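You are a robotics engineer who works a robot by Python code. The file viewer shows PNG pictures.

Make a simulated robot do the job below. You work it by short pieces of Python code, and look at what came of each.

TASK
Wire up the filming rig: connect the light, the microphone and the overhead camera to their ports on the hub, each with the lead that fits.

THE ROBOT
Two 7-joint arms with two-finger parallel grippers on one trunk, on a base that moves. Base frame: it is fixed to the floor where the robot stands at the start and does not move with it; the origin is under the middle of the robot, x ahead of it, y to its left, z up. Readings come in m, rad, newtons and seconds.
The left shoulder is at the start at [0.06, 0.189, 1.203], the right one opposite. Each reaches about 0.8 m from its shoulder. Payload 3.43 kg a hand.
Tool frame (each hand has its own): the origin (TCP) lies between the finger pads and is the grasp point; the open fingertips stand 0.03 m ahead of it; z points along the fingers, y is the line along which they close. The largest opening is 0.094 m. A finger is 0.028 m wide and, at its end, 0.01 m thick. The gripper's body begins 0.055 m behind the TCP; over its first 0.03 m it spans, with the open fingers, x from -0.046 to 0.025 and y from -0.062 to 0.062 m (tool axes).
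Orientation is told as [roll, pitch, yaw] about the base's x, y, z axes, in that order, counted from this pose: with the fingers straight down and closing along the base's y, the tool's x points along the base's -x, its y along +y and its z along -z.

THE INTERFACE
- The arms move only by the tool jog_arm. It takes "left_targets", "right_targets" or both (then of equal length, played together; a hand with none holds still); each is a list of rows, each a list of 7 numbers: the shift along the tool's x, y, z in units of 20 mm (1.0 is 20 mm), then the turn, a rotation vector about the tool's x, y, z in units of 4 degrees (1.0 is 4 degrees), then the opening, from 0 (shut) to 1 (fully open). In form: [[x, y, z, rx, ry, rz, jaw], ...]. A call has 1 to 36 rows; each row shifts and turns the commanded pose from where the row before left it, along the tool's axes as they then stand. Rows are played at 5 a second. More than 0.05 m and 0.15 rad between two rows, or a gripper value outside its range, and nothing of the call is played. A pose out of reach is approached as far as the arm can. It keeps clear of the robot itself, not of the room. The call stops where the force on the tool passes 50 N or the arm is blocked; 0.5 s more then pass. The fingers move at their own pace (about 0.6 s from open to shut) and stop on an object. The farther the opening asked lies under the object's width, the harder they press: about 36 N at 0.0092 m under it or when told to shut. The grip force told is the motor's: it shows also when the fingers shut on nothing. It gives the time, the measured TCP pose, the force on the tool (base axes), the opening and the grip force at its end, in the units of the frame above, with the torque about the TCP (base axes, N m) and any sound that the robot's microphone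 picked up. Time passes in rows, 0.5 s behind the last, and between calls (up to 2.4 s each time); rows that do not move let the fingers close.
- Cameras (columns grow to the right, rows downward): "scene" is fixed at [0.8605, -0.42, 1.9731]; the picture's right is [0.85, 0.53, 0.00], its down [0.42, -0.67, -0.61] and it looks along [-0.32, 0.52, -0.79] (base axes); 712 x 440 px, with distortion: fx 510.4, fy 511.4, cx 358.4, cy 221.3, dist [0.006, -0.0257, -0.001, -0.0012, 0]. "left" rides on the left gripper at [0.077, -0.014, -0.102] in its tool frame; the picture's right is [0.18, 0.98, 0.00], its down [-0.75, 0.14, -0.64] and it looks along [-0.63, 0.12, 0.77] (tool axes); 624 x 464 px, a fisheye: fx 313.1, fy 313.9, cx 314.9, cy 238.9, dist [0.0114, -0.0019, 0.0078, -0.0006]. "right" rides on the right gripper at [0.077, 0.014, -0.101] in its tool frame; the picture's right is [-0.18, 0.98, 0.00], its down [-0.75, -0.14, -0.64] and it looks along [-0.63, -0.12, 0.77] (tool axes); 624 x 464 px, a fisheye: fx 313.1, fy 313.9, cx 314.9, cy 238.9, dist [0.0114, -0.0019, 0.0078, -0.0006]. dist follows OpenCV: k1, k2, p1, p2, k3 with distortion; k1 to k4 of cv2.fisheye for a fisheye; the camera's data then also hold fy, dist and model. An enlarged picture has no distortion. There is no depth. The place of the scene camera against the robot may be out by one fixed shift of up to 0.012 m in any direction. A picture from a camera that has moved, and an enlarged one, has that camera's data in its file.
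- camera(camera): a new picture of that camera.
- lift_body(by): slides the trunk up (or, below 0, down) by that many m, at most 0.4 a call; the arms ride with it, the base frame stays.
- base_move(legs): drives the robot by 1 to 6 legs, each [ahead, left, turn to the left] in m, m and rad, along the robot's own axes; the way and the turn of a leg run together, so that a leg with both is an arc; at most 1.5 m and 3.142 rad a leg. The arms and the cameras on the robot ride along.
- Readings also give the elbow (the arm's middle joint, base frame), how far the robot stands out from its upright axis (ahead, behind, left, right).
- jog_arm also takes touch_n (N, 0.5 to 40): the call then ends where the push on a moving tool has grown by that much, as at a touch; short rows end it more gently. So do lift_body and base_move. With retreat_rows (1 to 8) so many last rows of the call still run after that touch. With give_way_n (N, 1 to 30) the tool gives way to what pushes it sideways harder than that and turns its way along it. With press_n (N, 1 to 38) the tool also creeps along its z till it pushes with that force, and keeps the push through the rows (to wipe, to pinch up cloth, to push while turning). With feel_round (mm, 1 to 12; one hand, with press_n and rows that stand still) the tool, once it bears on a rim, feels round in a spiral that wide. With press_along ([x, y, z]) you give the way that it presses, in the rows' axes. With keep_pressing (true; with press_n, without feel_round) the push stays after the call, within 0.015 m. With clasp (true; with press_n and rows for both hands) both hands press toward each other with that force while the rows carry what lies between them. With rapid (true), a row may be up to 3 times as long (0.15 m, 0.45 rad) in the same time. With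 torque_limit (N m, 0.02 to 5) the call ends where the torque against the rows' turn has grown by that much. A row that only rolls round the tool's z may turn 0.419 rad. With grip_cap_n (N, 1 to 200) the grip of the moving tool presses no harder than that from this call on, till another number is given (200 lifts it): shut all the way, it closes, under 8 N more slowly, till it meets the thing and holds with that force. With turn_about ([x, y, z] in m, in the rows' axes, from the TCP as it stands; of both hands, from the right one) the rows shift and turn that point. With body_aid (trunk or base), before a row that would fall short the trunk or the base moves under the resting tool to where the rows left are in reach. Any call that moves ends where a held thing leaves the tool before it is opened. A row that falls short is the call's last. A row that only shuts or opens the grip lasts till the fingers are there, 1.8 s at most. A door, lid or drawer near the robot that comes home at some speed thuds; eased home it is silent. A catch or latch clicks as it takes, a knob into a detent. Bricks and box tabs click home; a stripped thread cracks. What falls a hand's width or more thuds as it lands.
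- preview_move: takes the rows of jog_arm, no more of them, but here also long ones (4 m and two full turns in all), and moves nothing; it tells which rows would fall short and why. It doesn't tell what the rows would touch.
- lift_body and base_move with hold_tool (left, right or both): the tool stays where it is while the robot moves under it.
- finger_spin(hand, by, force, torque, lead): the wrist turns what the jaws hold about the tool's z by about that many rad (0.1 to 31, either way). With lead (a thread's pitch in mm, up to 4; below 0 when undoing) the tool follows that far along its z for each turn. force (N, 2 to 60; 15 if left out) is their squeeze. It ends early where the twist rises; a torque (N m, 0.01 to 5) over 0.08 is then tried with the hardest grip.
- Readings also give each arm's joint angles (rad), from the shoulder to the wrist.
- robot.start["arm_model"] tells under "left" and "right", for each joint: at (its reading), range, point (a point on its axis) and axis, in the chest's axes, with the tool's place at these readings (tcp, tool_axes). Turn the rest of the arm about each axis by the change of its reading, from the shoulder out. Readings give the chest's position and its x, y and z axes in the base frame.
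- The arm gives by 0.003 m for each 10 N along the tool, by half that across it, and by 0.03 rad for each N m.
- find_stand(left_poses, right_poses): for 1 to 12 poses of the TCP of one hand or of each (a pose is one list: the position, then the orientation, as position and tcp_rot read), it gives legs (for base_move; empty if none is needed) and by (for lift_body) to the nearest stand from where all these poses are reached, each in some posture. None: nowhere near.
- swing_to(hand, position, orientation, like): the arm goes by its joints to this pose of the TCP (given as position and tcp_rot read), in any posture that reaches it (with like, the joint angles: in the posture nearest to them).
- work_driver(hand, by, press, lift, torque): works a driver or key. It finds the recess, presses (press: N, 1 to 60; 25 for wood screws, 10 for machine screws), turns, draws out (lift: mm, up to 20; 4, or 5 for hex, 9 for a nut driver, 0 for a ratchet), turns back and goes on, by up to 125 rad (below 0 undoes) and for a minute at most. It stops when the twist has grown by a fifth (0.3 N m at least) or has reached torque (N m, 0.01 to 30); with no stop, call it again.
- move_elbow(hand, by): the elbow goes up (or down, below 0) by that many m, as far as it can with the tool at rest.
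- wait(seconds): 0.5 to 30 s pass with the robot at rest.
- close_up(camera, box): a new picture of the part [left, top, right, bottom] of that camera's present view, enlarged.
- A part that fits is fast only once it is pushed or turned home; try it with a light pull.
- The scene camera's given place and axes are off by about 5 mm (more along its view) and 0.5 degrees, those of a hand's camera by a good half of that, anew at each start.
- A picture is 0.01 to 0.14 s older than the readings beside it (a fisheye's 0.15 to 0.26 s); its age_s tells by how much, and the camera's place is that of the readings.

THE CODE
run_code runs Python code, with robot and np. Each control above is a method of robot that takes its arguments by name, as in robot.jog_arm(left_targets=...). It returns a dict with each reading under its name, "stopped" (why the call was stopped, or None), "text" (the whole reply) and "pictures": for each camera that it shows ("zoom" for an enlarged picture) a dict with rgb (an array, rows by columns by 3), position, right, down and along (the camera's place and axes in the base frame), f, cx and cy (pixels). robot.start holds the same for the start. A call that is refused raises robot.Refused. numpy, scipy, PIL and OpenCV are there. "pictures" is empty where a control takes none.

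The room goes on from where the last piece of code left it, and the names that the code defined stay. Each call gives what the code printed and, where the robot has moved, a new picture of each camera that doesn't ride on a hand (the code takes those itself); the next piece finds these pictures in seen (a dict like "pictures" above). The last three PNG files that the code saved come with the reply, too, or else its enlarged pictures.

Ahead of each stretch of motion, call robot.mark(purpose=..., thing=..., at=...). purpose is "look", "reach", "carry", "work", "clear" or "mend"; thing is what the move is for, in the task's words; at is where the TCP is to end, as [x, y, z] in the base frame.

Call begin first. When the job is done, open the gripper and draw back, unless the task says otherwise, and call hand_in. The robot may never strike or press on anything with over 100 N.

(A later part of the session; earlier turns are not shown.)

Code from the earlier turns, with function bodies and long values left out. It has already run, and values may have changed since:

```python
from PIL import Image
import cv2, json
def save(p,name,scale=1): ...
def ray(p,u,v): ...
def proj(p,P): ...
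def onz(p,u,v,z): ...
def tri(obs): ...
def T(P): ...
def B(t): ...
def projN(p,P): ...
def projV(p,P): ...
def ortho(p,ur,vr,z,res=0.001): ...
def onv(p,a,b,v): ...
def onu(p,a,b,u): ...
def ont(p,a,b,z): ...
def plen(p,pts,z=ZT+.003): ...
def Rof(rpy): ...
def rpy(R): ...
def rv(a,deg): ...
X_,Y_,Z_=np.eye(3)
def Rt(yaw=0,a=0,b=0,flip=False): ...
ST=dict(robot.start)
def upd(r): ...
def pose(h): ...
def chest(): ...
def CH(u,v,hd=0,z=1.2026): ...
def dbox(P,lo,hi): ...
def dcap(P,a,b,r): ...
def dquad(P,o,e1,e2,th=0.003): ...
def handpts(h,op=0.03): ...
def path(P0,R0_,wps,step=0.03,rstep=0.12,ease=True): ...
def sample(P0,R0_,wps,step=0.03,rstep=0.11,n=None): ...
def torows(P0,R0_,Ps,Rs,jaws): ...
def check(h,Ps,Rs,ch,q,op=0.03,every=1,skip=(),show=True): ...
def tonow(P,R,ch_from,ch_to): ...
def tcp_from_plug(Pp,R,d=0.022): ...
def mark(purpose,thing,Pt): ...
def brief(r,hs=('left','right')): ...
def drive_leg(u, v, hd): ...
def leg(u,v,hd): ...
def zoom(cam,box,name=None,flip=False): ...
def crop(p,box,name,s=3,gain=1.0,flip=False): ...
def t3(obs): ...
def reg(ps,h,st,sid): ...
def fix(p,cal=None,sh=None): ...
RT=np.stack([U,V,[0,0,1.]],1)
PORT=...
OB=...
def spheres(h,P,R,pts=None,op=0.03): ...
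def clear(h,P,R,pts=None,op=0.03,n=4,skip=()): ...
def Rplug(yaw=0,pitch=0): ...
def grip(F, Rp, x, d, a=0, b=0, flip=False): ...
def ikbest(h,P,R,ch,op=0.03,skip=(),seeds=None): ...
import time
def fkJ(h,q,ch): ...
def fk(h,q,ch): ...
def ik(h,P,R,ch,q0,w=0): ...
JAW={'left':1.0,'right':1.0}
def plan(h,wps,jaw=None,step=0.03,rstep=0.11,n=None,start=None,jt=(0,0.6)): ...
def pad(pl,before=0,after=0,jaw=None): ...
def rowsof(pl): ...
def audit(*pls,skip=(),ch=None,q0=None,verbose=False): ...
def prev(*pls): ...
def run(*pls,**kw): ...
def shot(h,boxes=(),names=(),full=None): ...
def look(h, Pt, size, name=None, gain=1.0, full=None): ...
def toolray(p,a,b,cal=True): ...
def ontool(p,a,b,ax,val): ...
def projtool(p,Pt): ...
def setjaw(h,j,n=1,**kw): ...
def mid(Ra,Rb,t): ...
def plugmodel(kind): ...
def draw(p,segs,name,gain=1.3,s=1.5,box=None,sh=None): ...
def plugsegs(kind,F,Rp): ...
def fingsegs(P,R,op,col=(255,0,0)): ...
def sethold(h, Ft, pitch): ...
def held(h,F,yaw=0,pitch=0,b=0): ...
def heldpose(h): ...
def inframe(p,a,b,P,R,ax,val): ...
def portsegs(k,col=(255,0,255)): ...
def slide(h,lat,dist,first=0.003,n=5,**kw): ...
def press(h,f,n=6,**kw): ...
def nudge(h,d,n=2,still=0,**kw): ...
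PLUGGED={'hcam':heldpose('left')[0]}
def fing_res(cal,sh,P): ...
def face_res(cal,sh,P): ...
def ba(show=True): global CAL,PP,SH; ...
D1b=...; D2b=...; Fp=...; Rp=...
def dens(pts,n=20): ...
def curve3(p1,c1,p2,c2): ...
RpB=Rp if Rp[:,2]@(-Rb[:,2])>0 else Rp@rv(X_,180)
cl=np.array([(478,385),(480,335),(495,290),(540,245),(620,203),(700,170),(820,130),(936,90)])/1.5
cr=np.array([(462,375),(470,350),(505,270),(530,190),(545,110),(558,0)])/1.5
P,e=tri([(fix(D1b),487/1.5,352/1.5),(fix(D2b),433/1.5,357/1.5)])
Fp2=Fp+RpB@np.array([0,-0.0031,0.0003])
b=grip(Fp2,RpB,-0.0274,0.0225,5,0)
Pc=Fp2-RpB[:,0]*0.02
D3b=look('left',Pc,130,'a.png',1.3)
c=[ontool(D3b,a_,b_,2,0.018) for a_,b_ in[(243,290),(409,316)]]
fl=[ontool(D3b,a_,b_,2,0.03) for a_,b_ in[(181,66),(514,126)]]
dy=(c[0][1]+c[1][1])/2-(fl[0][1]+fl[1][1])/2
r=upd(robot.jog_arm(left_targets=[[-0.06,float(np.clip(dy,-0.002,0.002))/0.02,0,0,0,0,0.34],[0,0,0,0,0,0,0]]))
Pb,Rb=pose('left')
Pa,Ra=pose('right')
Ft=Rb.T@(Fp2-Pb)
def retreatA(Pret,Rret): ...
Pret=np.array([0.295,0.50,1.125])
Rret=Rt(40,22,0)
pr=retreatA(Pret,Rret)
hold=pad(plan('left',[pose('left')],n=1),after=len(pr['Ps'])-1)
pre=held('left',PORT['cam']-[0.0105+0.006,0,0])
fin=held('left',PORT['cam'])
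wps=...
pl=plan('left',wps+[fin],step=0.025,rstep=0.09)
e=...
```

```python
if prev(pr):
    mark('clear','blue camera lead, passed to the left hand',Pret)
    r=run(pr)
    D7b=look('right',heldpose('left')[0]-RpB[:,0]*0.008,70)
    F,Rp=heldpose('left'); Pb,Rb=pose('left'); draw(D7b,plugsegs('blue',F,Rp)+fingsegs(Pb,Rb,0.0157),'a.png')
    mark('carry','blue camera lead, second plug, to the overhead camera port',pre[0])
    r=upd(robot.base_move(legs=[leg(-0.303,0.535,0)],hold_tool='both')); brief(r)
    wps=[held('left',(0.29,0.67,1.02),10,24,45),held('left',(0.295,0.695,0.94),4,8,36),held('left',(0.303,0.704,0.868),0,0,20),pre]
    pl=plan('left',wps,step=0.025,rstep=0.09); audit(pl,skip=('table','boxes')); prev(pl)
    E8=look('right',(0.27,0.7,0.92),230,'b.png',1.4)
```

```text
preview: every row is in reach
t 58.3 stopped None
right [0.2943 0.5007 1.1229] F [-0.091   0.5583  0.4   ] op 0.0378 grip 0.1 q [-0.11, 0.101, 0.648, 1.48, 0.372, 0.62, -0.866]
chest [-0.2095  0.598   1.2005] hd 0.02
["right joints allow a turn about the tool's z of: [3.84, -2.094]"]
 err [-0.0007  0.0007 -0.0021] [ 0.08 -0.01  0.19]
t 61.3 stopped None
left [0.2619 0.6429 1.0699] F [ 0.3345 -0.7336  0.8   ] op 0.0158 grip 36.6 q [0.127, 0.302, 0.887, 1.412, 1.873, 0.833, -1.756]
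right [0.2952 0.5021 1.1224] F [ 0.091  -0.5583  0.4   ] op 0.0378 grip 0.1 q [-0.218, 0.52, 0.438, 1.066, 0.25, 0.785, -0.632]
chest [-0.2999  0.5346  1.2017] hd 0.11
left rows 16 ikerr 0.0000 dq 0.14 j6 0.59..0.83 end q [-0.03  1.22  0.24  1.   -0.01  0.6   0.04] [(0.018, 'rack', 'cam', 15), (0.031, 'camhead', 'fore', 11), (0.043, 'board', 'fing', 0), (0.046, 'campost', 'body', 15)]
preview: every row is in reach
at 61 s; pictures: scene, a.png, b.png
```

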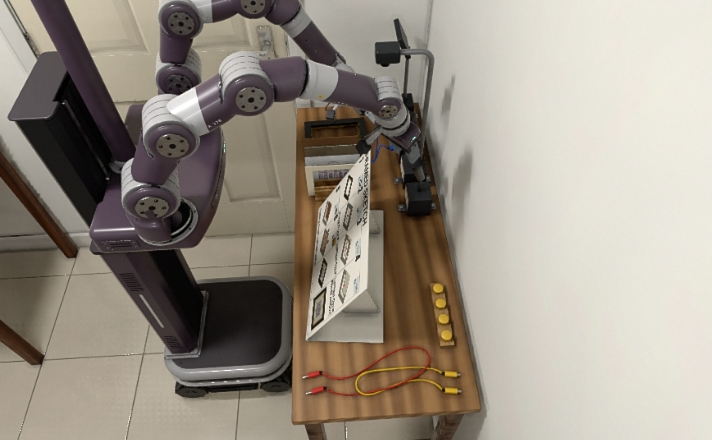

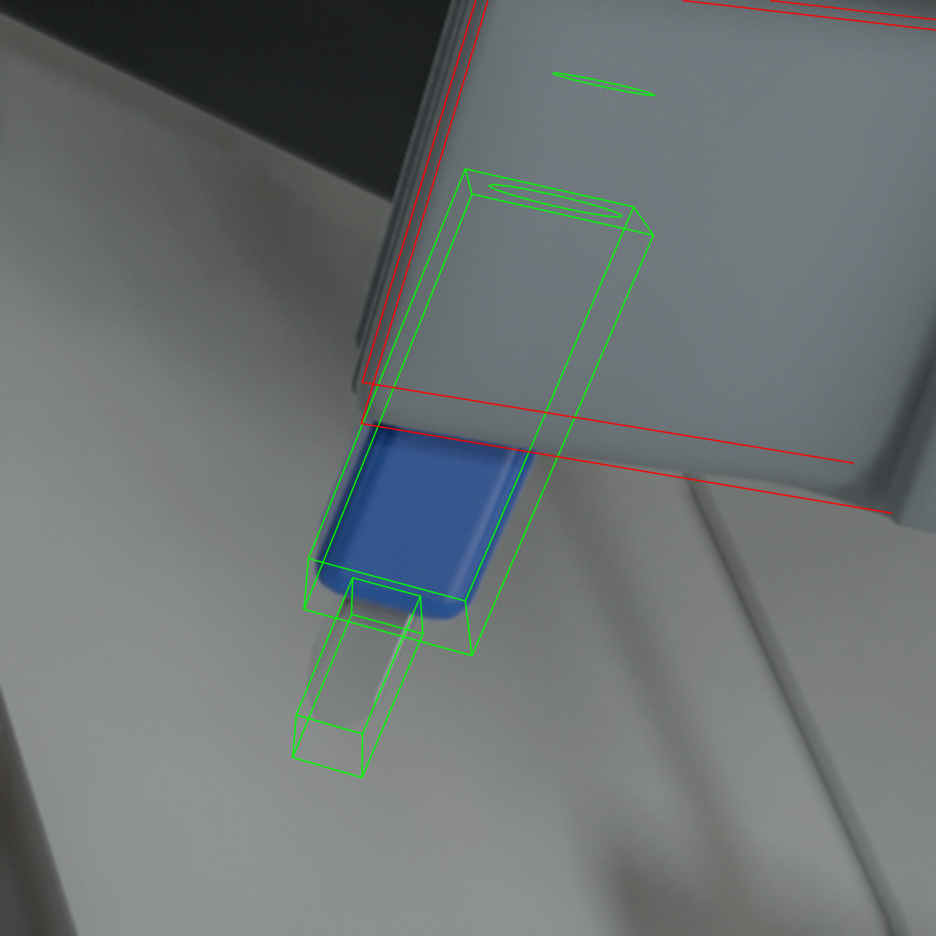

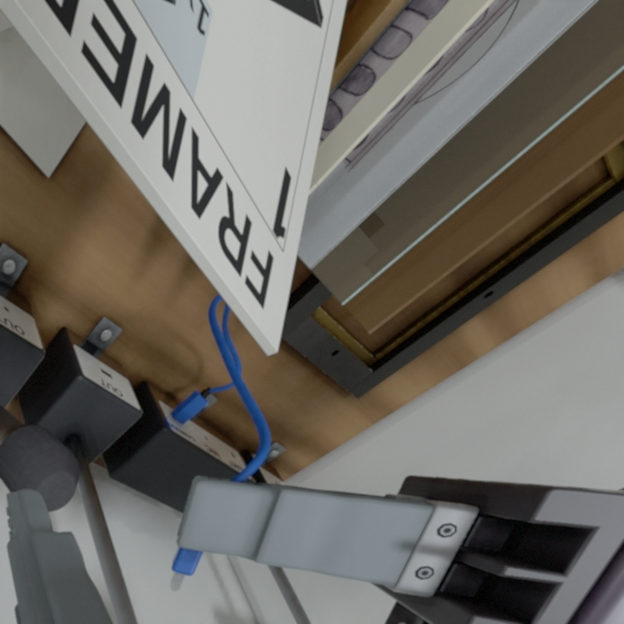

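```python
r=run(pl)
def views(k,kind,h='left',other='right',sz=(60,32,20),back=0.008):
    Pt=PORT[k]-[back,0,0]; F,Rp=heldpose(h); print('front-port',F-PORT[k],'axis',Rp[:,0]); segs=plugsegs(kind,F,Rp)+portsegs(k)
    out=[look(h,Pt,sz[0]),look(other,Pt,sz[1]),look('scene',Pt,sz[2])]
    for p,n in zip(out,('a.png','b.png','c.png')): draw(p,segs,n,1.5 if n!='c.png' else 1.2,1.3)
    return out
H1=views('cam','blue')
```

```text
t 65.0 stopped None
left [0.2825 0.7098 0.8495] F [-0.3474  0.3732  0.4   ] op 0.0158 grip 35.8 q [-0.031, 1.185, 0.274, 1.005, -0.003, 0.583, 0.033]
chest [-0.2997  0.5344  1.2017] hd 0.11
["left joints allow a turn about the tool's z of: [2.967, -2.967]"]
 err [-0.0014  0.0018  0.0014] [ 0.   -0.27  0.07]
front-port [-0.0178  0.0019  0.0015] axis [1.     0.0012 0.0047]
at 65 s; pictures: scene, a.png, b.png, c.png
```

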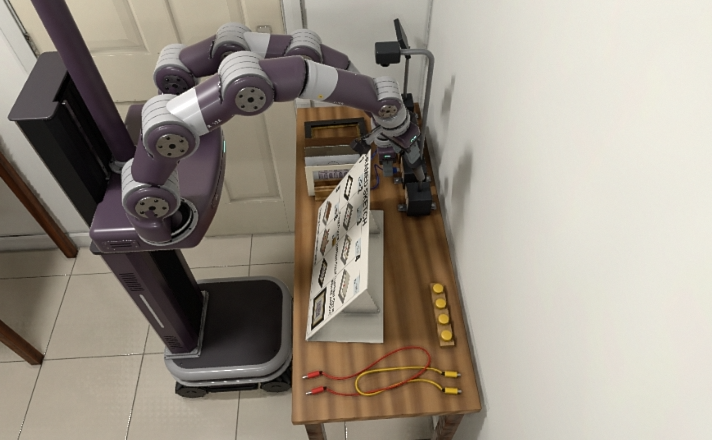

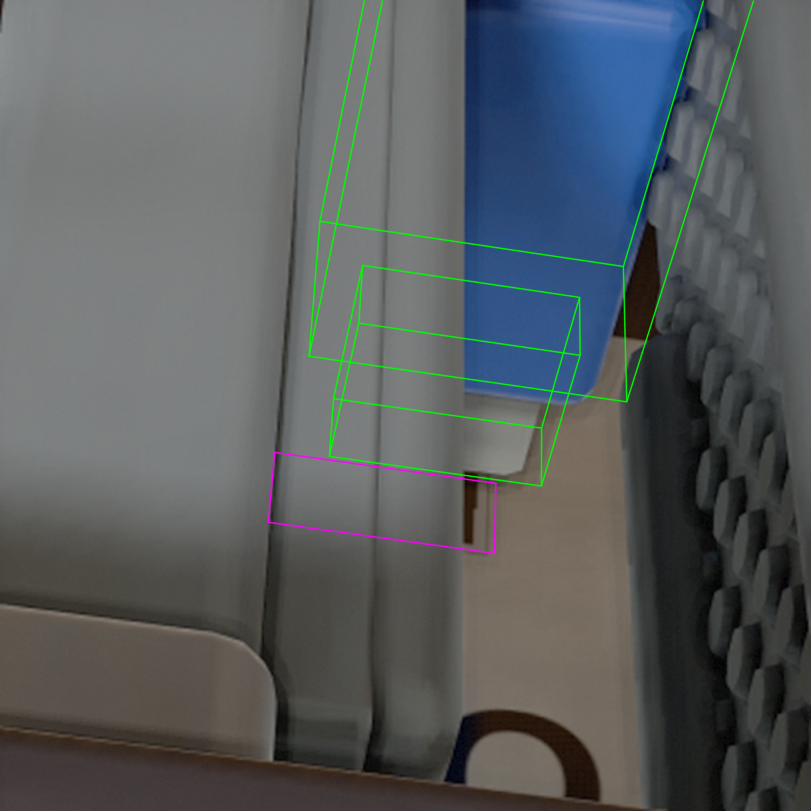

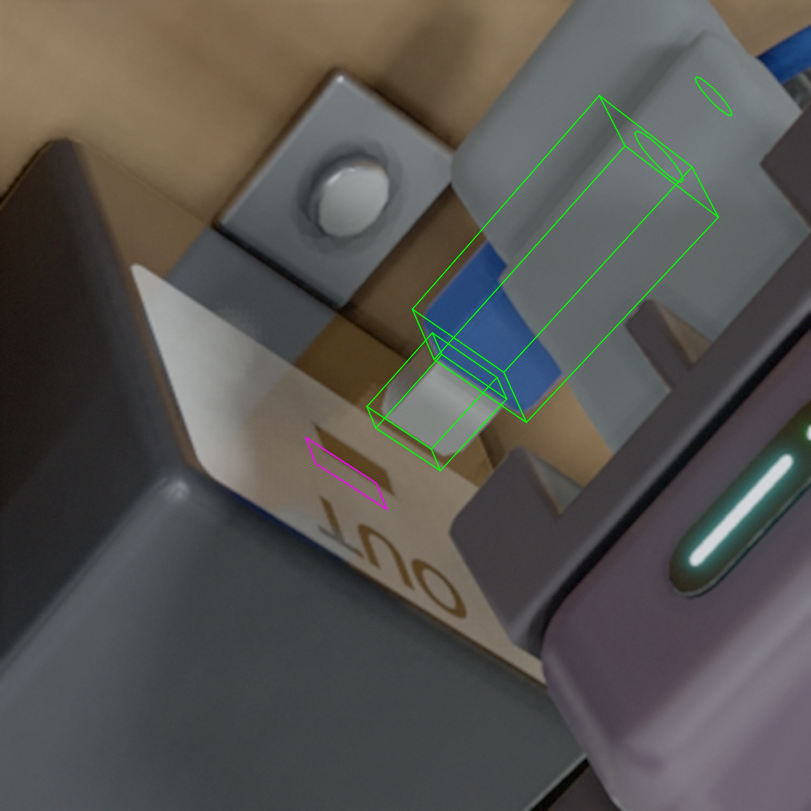

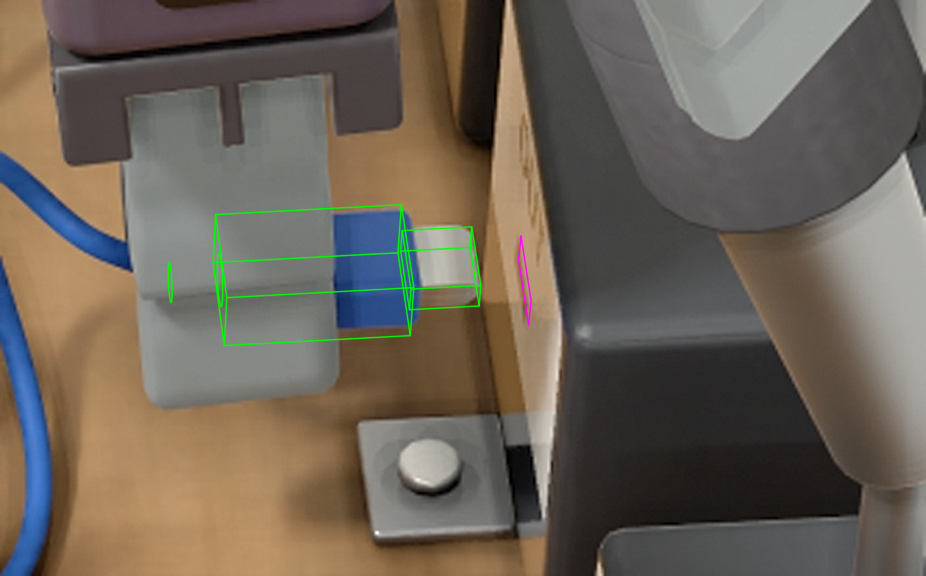

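```python
mark('work','blue camera lead into the overhead camera port',held('left',PORT['cam'])[0])
r=nudge('left',(0.004,-0.0015,-0.0012),2); print(heldpose('left')[0]-PORT['cam'])
d=heldpose('left')[0]-PORT['cam']
if np.abs(d[1:]).max()<0.0012:
    r=slide('left',(-d[1]*0.8,-d[2]*0.8),-d[0]-0.002,first=0.002,n=4,touch_n=8)
    H2=views('cam','blue',back=0.004)
```

```text
t 65.6 stopped None
left [0.2868 0.7072 0.8476] F [ 0.289  -0.4544  0.8   ] op 0.0158 grip 35.5 q [-0.033, 1.204, 0.262, 0.984, -0.003, 0.595, 0.035]
chest [-0.2995  0.5344  1.2017] hd 0.11
["left joints allow a turn about the tool's z of: [2.967, -2.967]"]
moved [ 0.0043 -0.0026 -0.0019] front [0.3162 0.7071 0.8253]
[-0.0135 -0.0008 -0.0004]
t 67.0 stopped None
left [0.2938 0.7077 0.8467] F [-6.5055  1.2323  0.5   ] op 0.0158 grip 35.8 q [-0.031, 1.26, 0.225, 0.92, -0.002, 0.654, 0.033]
chest [-0.3     0.5353  1.2005] hd 0.12
["left joints allow a turn about the tool's z of: [2.967, -2.967]"]
 err [-0.0045 -0.0001 -0.0012] [-0.06  0.69  0.17]
moved [ 0.007   0.0005 -0.0009] front [0.3229 0.7077 0.8241] torque [-0.0111  0.1558  0.    ]
front-port [-0.0068 -0.0002 -0.0016] axis [ 1.      0.0039 -0.0073]
at 67 s; pictures: scene, a.png, b.png, c.png
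```

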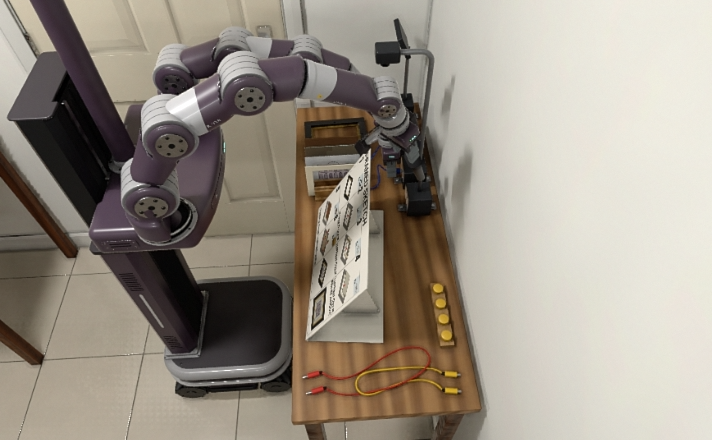

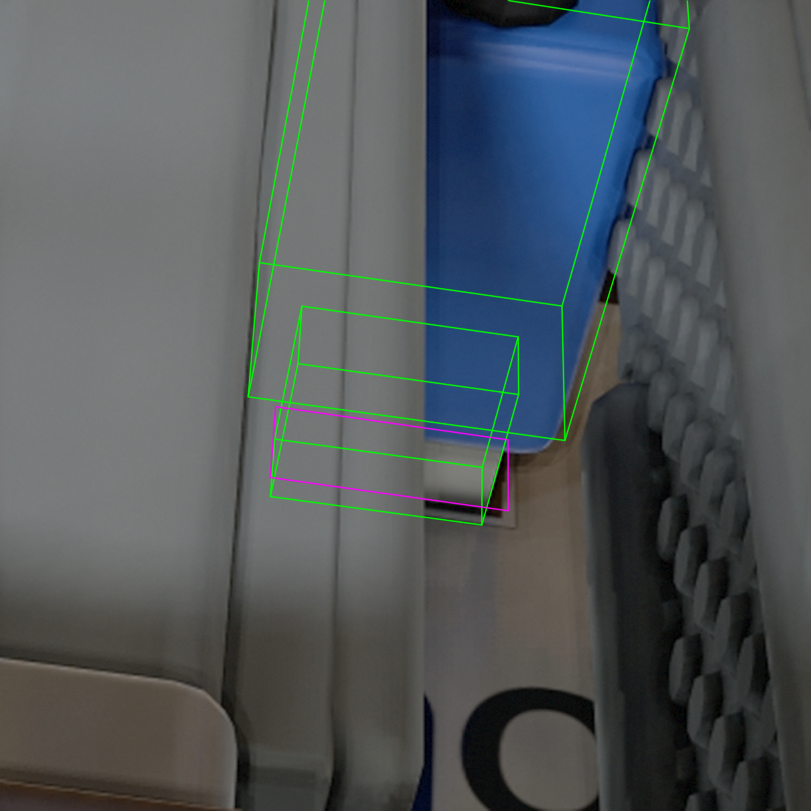

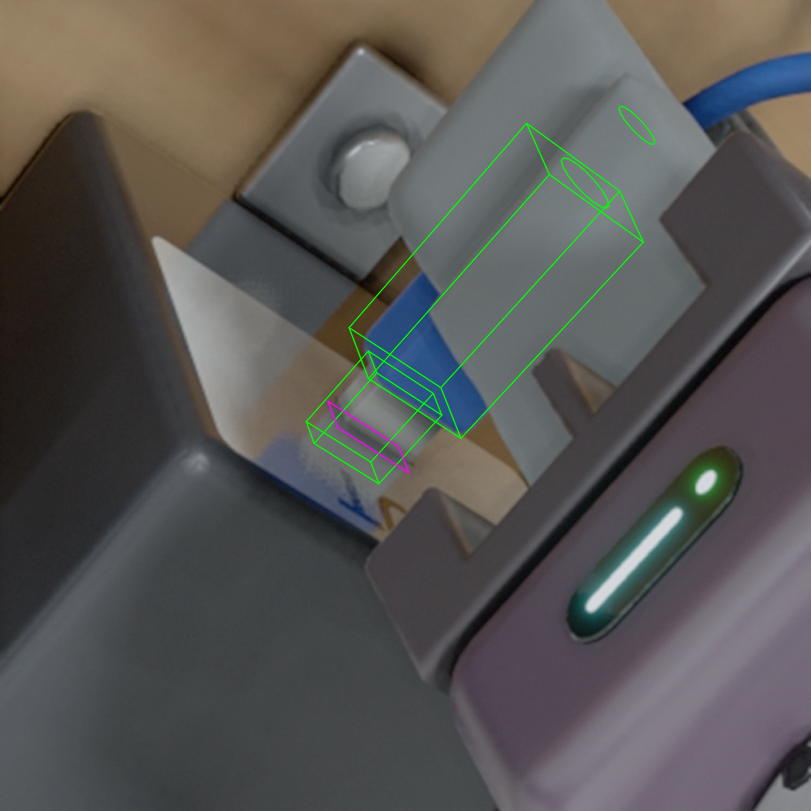

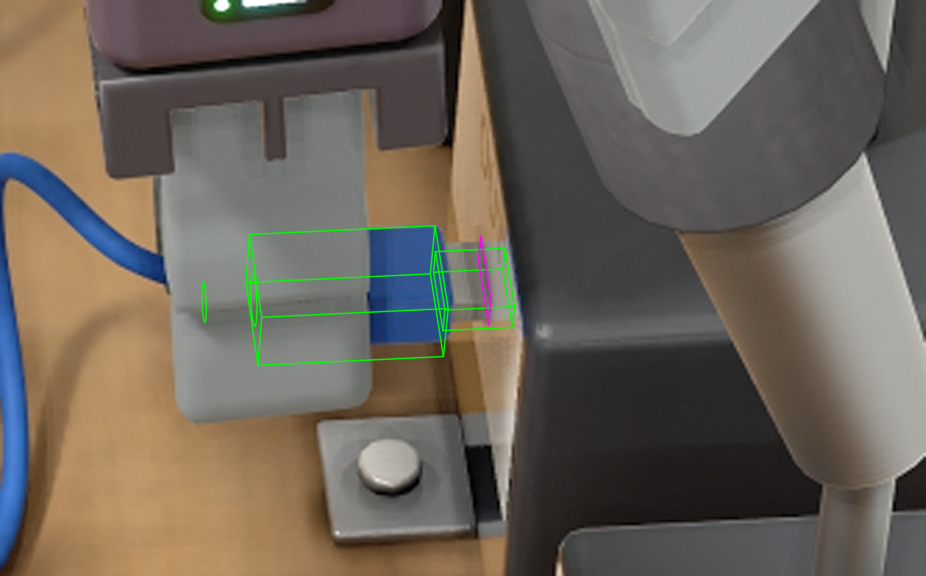

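```python
def press(h,f,n=6,lat=(0,0),**kw):
    P,R=pose(h); d=R.T@np.array([1.,0,0]); s=[float(x) for x in R.T@np.array([0,lat[0],lat[1]])/0.02]
    r=upd(robot.jog_arm(**{h+'_targets':[s+[0,0,0,JAW[h]]]+[[0,0,0,0,0,0,JAW[h]]]*(n-1)},press_n=f,press_along=[float(x) for x in d],**kw)); brief(r,[h])
    print('moved',pose(h)[0]-P,'front',heldpose(h)[0],'torque',RT.T@np.array(r[h+'_torque'])); return r
r=press('left',20,6,lat=(0,0.0008))
H3=views('cam','blue',back=0.004)
```

```text
t 68.4 stopped None
left [0.3002 0.7088 0.848 ] F [-20.4831  -0.0427   4.6   ] op 0.0158 grip 36.7 q [-0.031, 1.311, 0.188, 0.86, -0.002, 0.712, 0.03]
chest [-0.3032  0.5355  1.2019] hd 0.12
["left joints allow a turn about the tool's z of: [2.967, -2.967]", 'heard: snap']
moved [0.0064 0.0012 0.0013] front [0.3291 0.7088 0.8251] torque [ 0.0139  0.3103 -0.04  ]
front-port [-0.0006  0.0008 -0.0006] axis [ 0.9998 -0.0019 -0.0173]
at 68 s; pictures: scene, a.png, b.png, c.png
```

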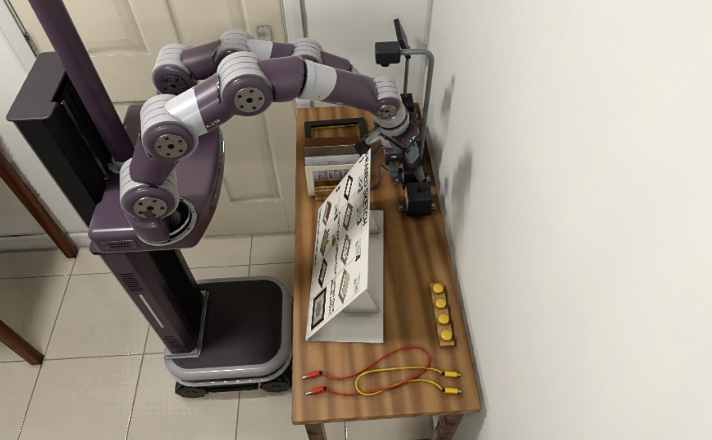

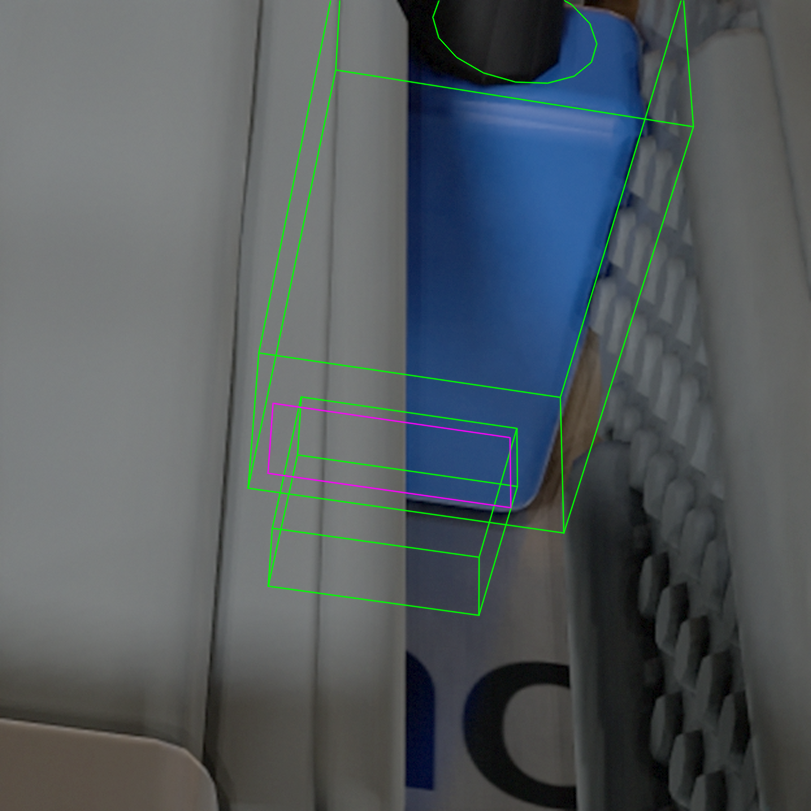

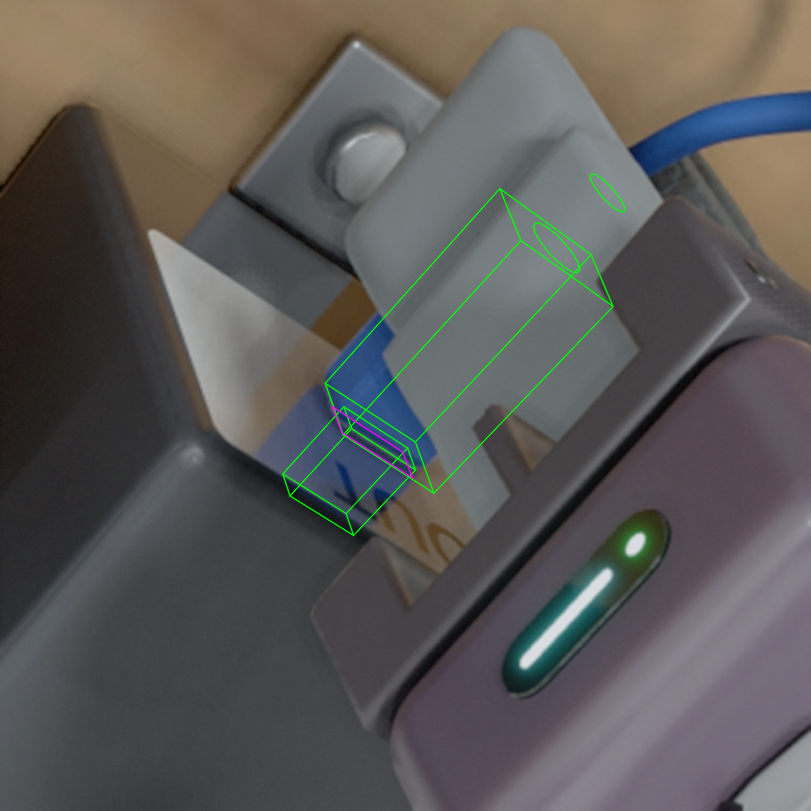

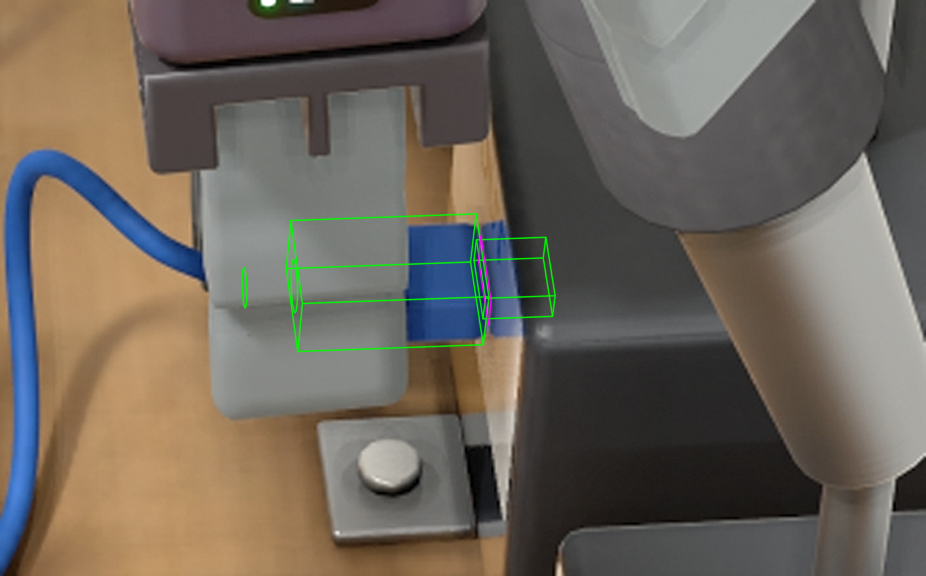

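```python
def pulltest(h):
    f0=-(RT.T@np.array(ST[h+'_force']))[0]; d=(f0+3)*0.00056
    P,R=pose(h); steps=[d*0.25,d*0.25]+[d*0.5/6]*6
    r=upd(robot.jog_arm(**{h+'_targets':[[float(x) for x in R.T@np.array([-s,0,0])/0.02]+[0,0,0,JAW[h]] for s in steps]},touch_n=float(f0+2))); brief(r,[h]); print('moved',pose(h)[0]-P,'front',heldpose(h)[0]); return r
r=pulltest('left')
res=[]; t0=time.time()
for flip in(False,True):
  for al in(-10,0,10,20,30):
    for be in(-65,-55,-45,-35,25,35,45,55):
      gs=[grip(PORT['mic']-[d,0,0],np.eye(3),-0.021,0.025,al,be,flip) for d in(0,0.022)]
      for h in('right','left'):
        if min(clear(h,*g_,op=0.013,n=1,skip=('boxes',))[0][0] for g_ in gs)<0.012: continue
        for cu in(-0.15,-0.21,-0.29):
          for cv in(0.45,0.6,0.74):
            s7=[2.5,-2.5] if flip else [0]
            x=ikbest(h,*gs[0],CH(cu,cv),0.013,('boxes',),seeds=[[0,1.1,0.3,1.3,s5,s6,(a_-s5+np.pi)%(2*np.pi)-np.pi] for s5,s6 in((1.2,0.6),(-1.2,0.6),(1.5,-0.8),(-1.5,-0.8)) for a_ in([np.pi] if flip else [0])])
            if not x: continue
            q,e,er=ik(h,*gs[1],CH(cu,cv),x[0][1]); c=clear(h,*gs[1],fk(h,q,CH(cu,cv))[2],0.013,2,('boxes',))
            res.append((min(x[0][0][0][0],c[0][0]),h,flip,al,be,cu,cv,x[0][1],x[0][0][:2],c[:1]))
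res.sort(key=lambda x:-x[0]); print(time.time()-t0)
for h in('right','left'):
  for fl in(False,True):
    for x in [x for x in res if x[1]==h and x[2]==fl][:6]: print(*x)
```

```text
t 70.4 stopped None
left [0.2993 0.7084 0.8462] F [ 9.9748  3.4168 -1.6   ] op 0.0158 grip 36.4 q [-0.033, 1.25, 0.23, 0.927, -0.003, 0.639, 0.035]
chest [-0.2971  0.5351  1.2019] hd 0.11
["left joints allow a turn about the tool's z of: [2.967, -2.967]"]
moved [-0.0009 -0.0004 -0.0018] front [0.3286 0.7085 0.8239]
5.415085315704346
0.021 right False -10 -65 -0.15 0.45 [-0.29  1.56  0.14  1.   -1.68 -1.14  2.14] [(0.024, 'table', 'body'), (0.026, 'supp', 'cam')] [(0.021, 'supp', 'cam')]
0.021 right False -10 -65 -0.15 0.6 [ 0.04  1.51  0.17  1.1  -1.94 -1.25  2.02] [(0.024, 'table', 'body'), (0.026, 'supp', 'cam')] [(0.021, 'supp', 'cam')]
0.02 right False -10 -65 -0.15 0.74 [ 0.35  1.6   0.09  0.97 -2.23 -1.42  2.07] [(0.02, 'board', 'elbow'), (0.024, 'table', 'body')] [(0.021, 'supp', 'cam')]
-0.015 right False -10 -65 -0.21 0.6 [ 0.04  1.76 -0.02  0.74 -2.01 -1.37  2.31] [(-0.015, 'board', 'elbow'), (0.024, 'table', 'body')] [(-0.002, 'board', 'fore')]
-0.037 right False -10 -65 -0.21 0.45 [-0.26  1.91 -0.11  0.54 -1.85 -1.23  2.52] [(-0.037, 'board', 'elbow'), (0.024, 'table', 'body')] [(-0.015, 'board', 'fore')]
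0.013 right True -10 -65 -0.15 0.45 [-0.29  1.56  0.14  1.   -1.68 -1.14 -1.  ] [(0.013, 'wall', 'cam'), (0.024, 'table', 'body')] [(0.02, 'supp', 'body')]
0.013 right True -10 -65 -0.15 0.6 [ 0.04  1.51  0.17  1.1  -1.94 -1.25 -1.12] [(0.013, 'wall', 'cam'), (0.024, 'table', 'body')] [(0.02, 'supp', 'body')]
0.013 right True -10 -65 -0.15 0.74 [ 0.35  1.6   0.09  0.97 -2.23 -1.42 -1.08] [(0.013, 'wall', 'cam'), (0.02, 'board', 'elbow')] [(0.02, 'supp', 'body')]
0.013 right True -10 -55 -0.15 0.45 [-0.33  1.46  0.13  1.1  -1.76 -0.99 -0.9 ] [(0.013, 'wall', 'cam'), (0.021, 'mic', 'body')] [(0.022, 'supp', 'body')]
0.013 right True -10 -55 -0.15 0.6 [-0.    1.39  0.18  1.22 -1.98 -1.08 -1.06] [(0.013, 'wall', 'cam'), (0.021, 'mic', 'body')] [(0.022, 'supp', 'body')]
0.013 right True -10 -55 -0.15 0.74 [ 0.31  1.45  0.13  1.13 -2.27 -1.22 -1.05] [(0.013, 'wall', 'cam'), (0.021, 'mic', 'body')] [(0.022, 'supp', 'body')]
0.021 left False -10 -55 -0.15 0.45 [-0.47  1.58  0.04  0.94  2.44 -1.39 -2.14] [(0.021, 'mic', 'body'), (0.028, 'board', 'fore')] [(0.023, 'board', 'fore')]
0.008 left False 0 -55 -0.15 0.45 [-0.52  1.64 -0.28  1.37  2.28 -1.2  -1.96] [(0.013, 'supp', 'cam'), (0.019, 'board', 'fore')] [(0.008, 'board', 'fore')]
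-0.008 left False 0 -65 -0.15 0.45 [-0.56  1.79 -0.29  1.17  2.25 -1.42 -1.98] [(-0.002, 'board', 'fore'), (0.022, 'supp', 'cam')] [(-0.008, 'board', 'fore')]
-0.016 left False -10 -65 -0.15 0.45 [-0.51  1.78 -0.04  0.71  2.37 -1.62 -2.16] [(-0.016, 'board', 'elbow'), (0.024, 'table', 'body')] [(-0.002, 'board', 'elbow')]
-0.02 left False 0 -55 -0.21 0.45 [-0.46  1.66 -0.02  0.8   2.3  -1.36 -2.2 ] [(-0.017, 'board', 'fore'), (0.013, 'supp', 'cam')] [(-0.02, 'board', 'fore')]
-0.043 left False 0 -65 -0.21 0.45 [-0.5   2.02 -0.19  0.39  2.21 -1.66 -2.35] [(-0.042, 'board', 'fore'), (0.016, 'supp', 'fore')] [(-0.043, 'board', 'fore')]
0.013 left True -10 -55 -0.15 0.45 [-0.47  1.77 -0.35  1.15  2.44 -1.38  1.  ] [(0.013, 'wall', 'cam'), (0.021, 'mic', 'body')] [(0.022, 'supp', 'body')]
-0.016 left True -10 -65 -0.15 0.45 [-0.51  1.94 -0.36  0.87  2.37 -1.62  0.98] [(-0.016, 'board', 'elbow'), (0.013, 'wall', 'cam')] [(-0.0, 'board', 'elbow')]
at 70 s; pictures: scene
```

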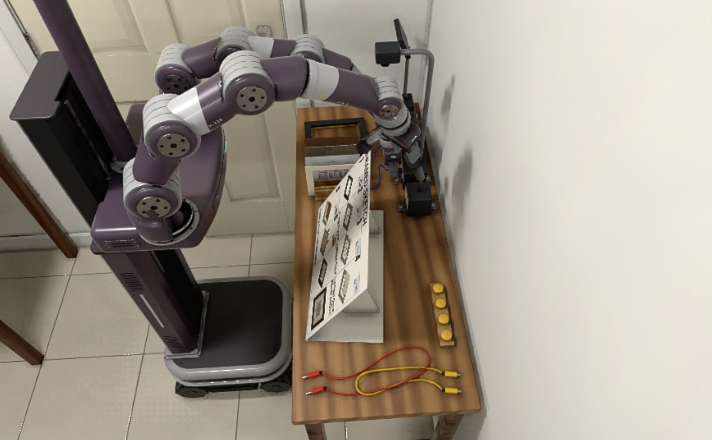

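```python
r=nudge('left',(0.0042,0,0),2,2)
H4=views('cam','blue',back=0.004)
```

```text
t 71.2 stopped None
left [0.2993 0.7086 0.8464] F [ 1.5809 -0.0289 -0.7   ] op 0.0158 grip 35.8 q [-0.03, 1.267, 0.22, 0.908, 0.002, 0.66, 0.024]
chest [-0.2981  0.5351  1.2015] hd 0.1
["left joints allow a turn about the tool's z of: [2.967, -2.967]"]
moved [0.     0.0002 0.0002] front [0.3285 0.7084 0.8239]
front-port [-0.0012  0.0005 -0.0018] axis [ 1.     -0.0041 -0.0033]
at 71 s; pictures: scene, a.png, b.png, c.png
```

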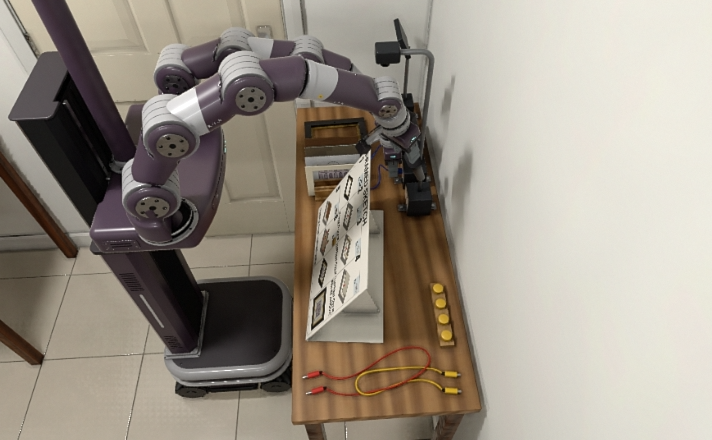

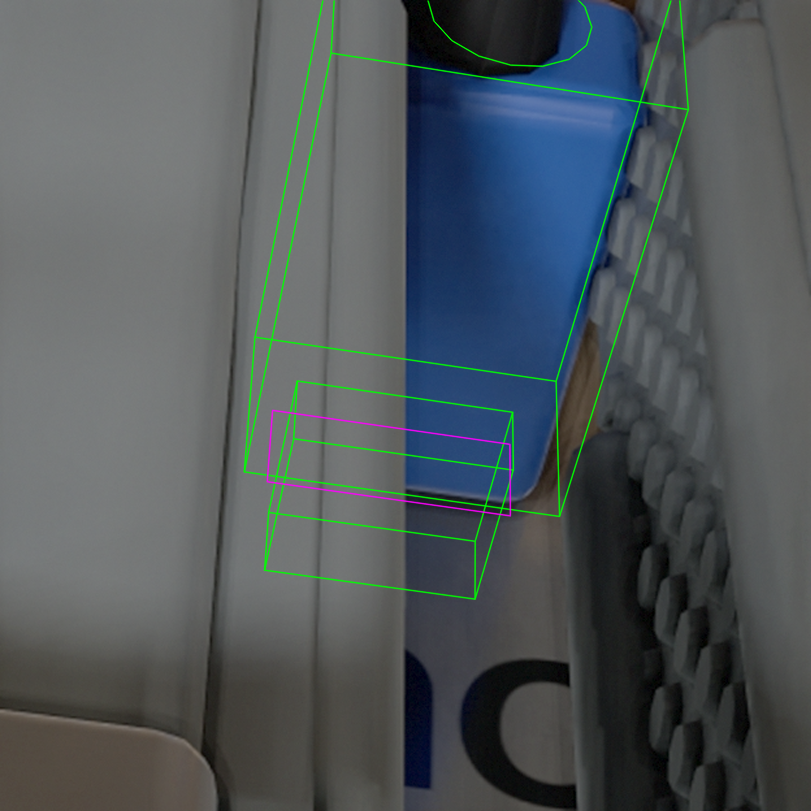

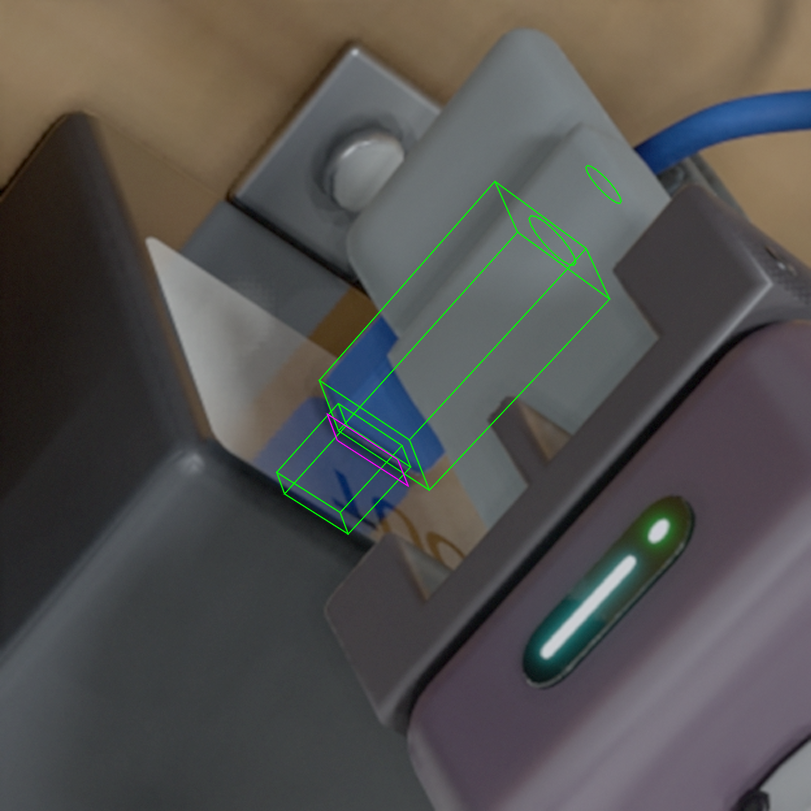

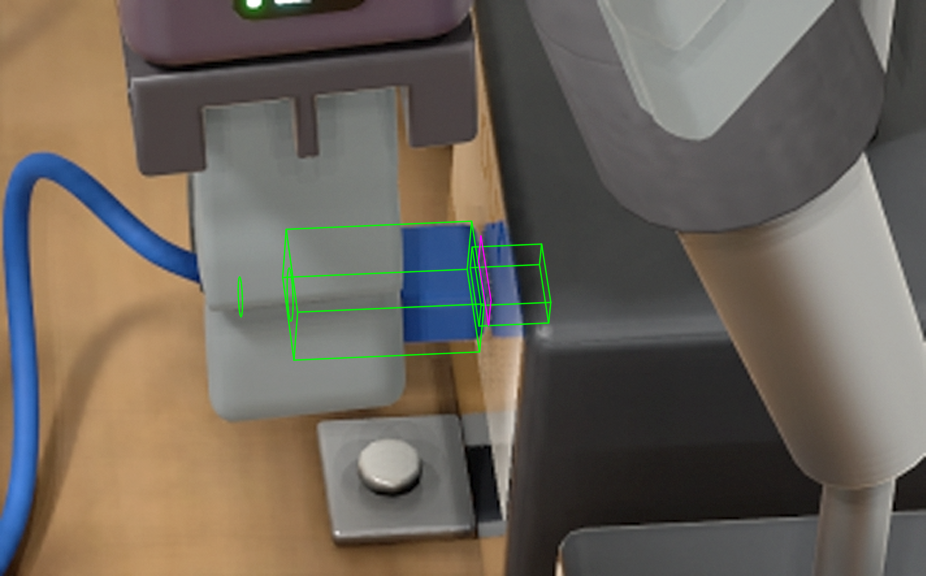

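```python
def side(ps,box,name,s=4,gain=1.2):
    ims=[cv2.resize((255*(np.asarray(p['rgb'])/255.)**(1/gain)).astype(np.uint8)[box[1]:box[3],box[0]:box[2]],None,fx=s,fy=s,interpolation=cv2.INTER_CUBIC) for p in ps]
    Image.fromarray(np.concatenate(ims,0)).save(name)
side([H3[2],H4[2]],(290,160,450,275),'a.png')
for p in(H3[2],H4[2]):
    im=np.asarray(p['rgb']).astype(float); row=im[235:255].mean(0); print((row[360:385,2]-row[360:385,0]).round(0))
```

```text
[84. 83. 82. 81. 79. 78. 76. 74. 71. 68. 66. 64. 60. 50. 36. 26. 24. 30. 39. 47. 53. 56. 57. 58. 58.]
[86. 85. 84. 83. 81. 77. 73. 69. 67. 66. 63. 52. 33. 11. -5. -8.  1. 17. 32. 42. 49. 52. 55. 56. 57.]
at 71 s; pictures: a.png
```

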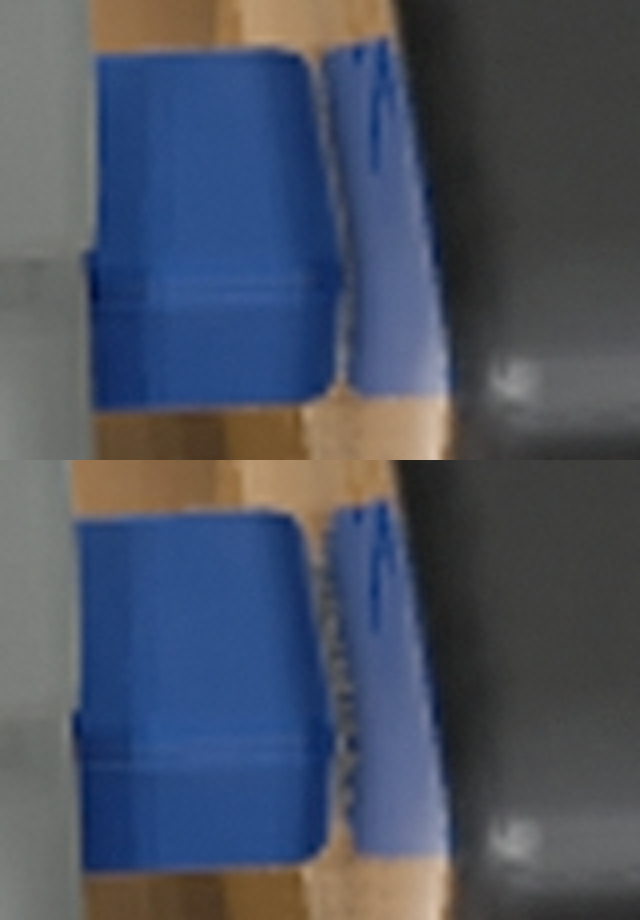

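```python
P,R=pose('left'); rows=[[float(x) for x in R.T@np.array([s,0,0])/0.02]+[0,0,0,0] for s in(0.003,0.003,0.001,0,-0.003,-0.0025)]
r=upd(robot.jog_arm(left_targets=rows)); brief(r,['left']); print(heldpose('left')[0])
H5=look('scene',PORT['cam']-[0.004,0,0],20); im=np.asarray(H5['rgb']).astype(float); row=im[235:255].mean(0); print((row[360:385,2]-row[360:385,0]).round(0))
DV=np.array([0.001,-0.0033,-0.001])
OB0=dict(OB)
for k in('board','supp','rack','frame','boxes','mic','campost','camhead','light','knobs'): OB[k]=(lambda f:(lambda P:f(P-DV)))(OB0[k])
OB['table']=lambda P:dbox(P,(0,-0.004,0.68),(0.43,1.08,0.780))
OB['plugs']=lambda P:np.minimum.reduce([dcap(P,PORT[k]-[0.045,0,0],PORT[k],0.008) for k in PLUGGED])
PLUGGED['cam']=heldpose('left')[0]
res=[]
for flip in(False,True):
  for al in range(-20,40,5):
    for be in range(-75,80,5):
      for x in(-0.021,-0.027):
        cs=[clear('left',*grip(PORT['mic']-[d,0,0],np.eye(3),x,0.025,al,be,flip),op=0.013,n=2,skip=('boxes',)) for d in(0,0.019)]
        C,rr,nm=spheres('left',*grip(PORT['mic'],np.eye(3),x,0.025,al,be,flip),op=0.013); cb=(OB['boxes'](C)-rr)[20:].min()
        res.append((min(cs[0][0][0],cs[1][0][0],round(cb,3)),flip,al,be,x,cs[0][0],cs[1][0],round(cb,3)))
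res.sort(key=lambda x:-x[0])
for fl in(False,True):
  for sg in(1,-1):
    for x in [x for x in res if x[1]==fl and x[3]*sg>0][:6]: print(*x)
```

```text
t 72.7 stopped None
left [0.2992 0.7091 0.8469] F [-5.8851 -0.8159  0.5   ] op 0.0158 grip 35.5 q [-0.03, 1.279, 0.209, 0.892, 0.0, 0.681, 0.026]
chest [-0.299   0.5347  1.2017] hd 0.09
["left joints allow a turn about the tool's z of: [2.967, -2.967]"]
[0.3282 0.709  0.8242]
[84. 84. 82. 81. 80. 78. 75. 73. 71. 68. 66. 65. 61. 50. 36. 25. 24. 29. 38. 47. 52. 55. 57. 58. 59.]
0.012 False 10 25 -0.021 (0.012, 'mic', 'body') (0.014, 'board', 'cam') 0.026
0.011 False 5 30 -0.027 (0.011, 'mic', 'body') (0.015, 'rack', 'cam') 0.019
0.011 False 10 25 -0.027 (0.017, 'mic', 'body') (0.011, 'board', 'cam') 0.03
0.01 False 5 25 -0.027 (0.01, 'mic', 'body') (0.017, 'board', 'cam') 0.025
0.01 False 10 30 -0.021 (0.01, 'rack', 'cam') (0.01, 'rack', 'cam') 0.021
0.01 False 10 30 -0.027 (0.01, 'rack', 'cam') (0.01, 'rack', 'cam') 0.025
0.025 False -10 -60 -0.021 (0.026, 'mic', 'body') (0.025, 'supp', 'cam') 0.025
0.025 False -10 -60 -0.027 (0.027, 'supp', 'cam') (0.026, 'supp', 'cam') 0.025
0.025 False -5 -65 -0.021 (0.025, 'supp', 'cam') (0.025, 'table', 'body') 0.03
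0.025 False -5 -65 -0.027 (0.025, 'supp', 'cam') (0.025, 'table', 'body') 0.03
0.024 False -10 -65 -0.021 (0.024, 'table', 'body') (0.024, 'table', 'body') 0.025
0.024 False -10 -65 -0.027 (0.024, 'table', 'body') (0.024, 'table', 'body') 0.025
0.02 True 15 20 -0.021 (0.02, 'campost', 'cam') (0.024, 'mic', 'cam') 0.037
0.019 True 15 20 -0.027 (0.023, 'campost', 'cam') (0.019, 'rack', 'body') 0.041
0.017 True 20 20 -0.021 (0.025, 'mic', 'cam') (0.017, 'rack', 'wrist') 0.041
0.014 True 10 20 -0.027 (0.014, 'mic', 'wrist') (0.023, 'mic', 'cam') 0.036
0.014 True 15 25 -0.027 (0.014, 'campost', 'cam') (0.014, 'rack', 'body') 0.036
0.013 True 20 20 -0.027 (0.025, 'mic', 'cam') (0.013, 'rack', 'wrist') 0.046
0.018 True -10 -55 -0.027 (0.019, 'wall', 'cam') (0.018, 'supp', 'body') 0.028
0.017 True -10 -60 -0.027 (0.019, 'wall', 'cam') (0.017, 'supp', 'body') 0.029
0.016 True -10 -65 -0.027 (0.019, 'wall', 'cam') (0.016, 'supp', 'body') 0.03
0.016 True -5 -55 -0.021 (0.023, 'mic', 'body') (0.016, 'supp', 'body') 0.03
0.016 True -5 -50 -0.021 (0.016, 'mic', 'body') (0.018, 'supp', 'body') 0.03
0.015 True -10 -70 -0.027 (0.015, 'table', 'body') (0.015, 'supp', 'body') 0.03
at 73 s; pictures: scene, 208_zoom.png
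```

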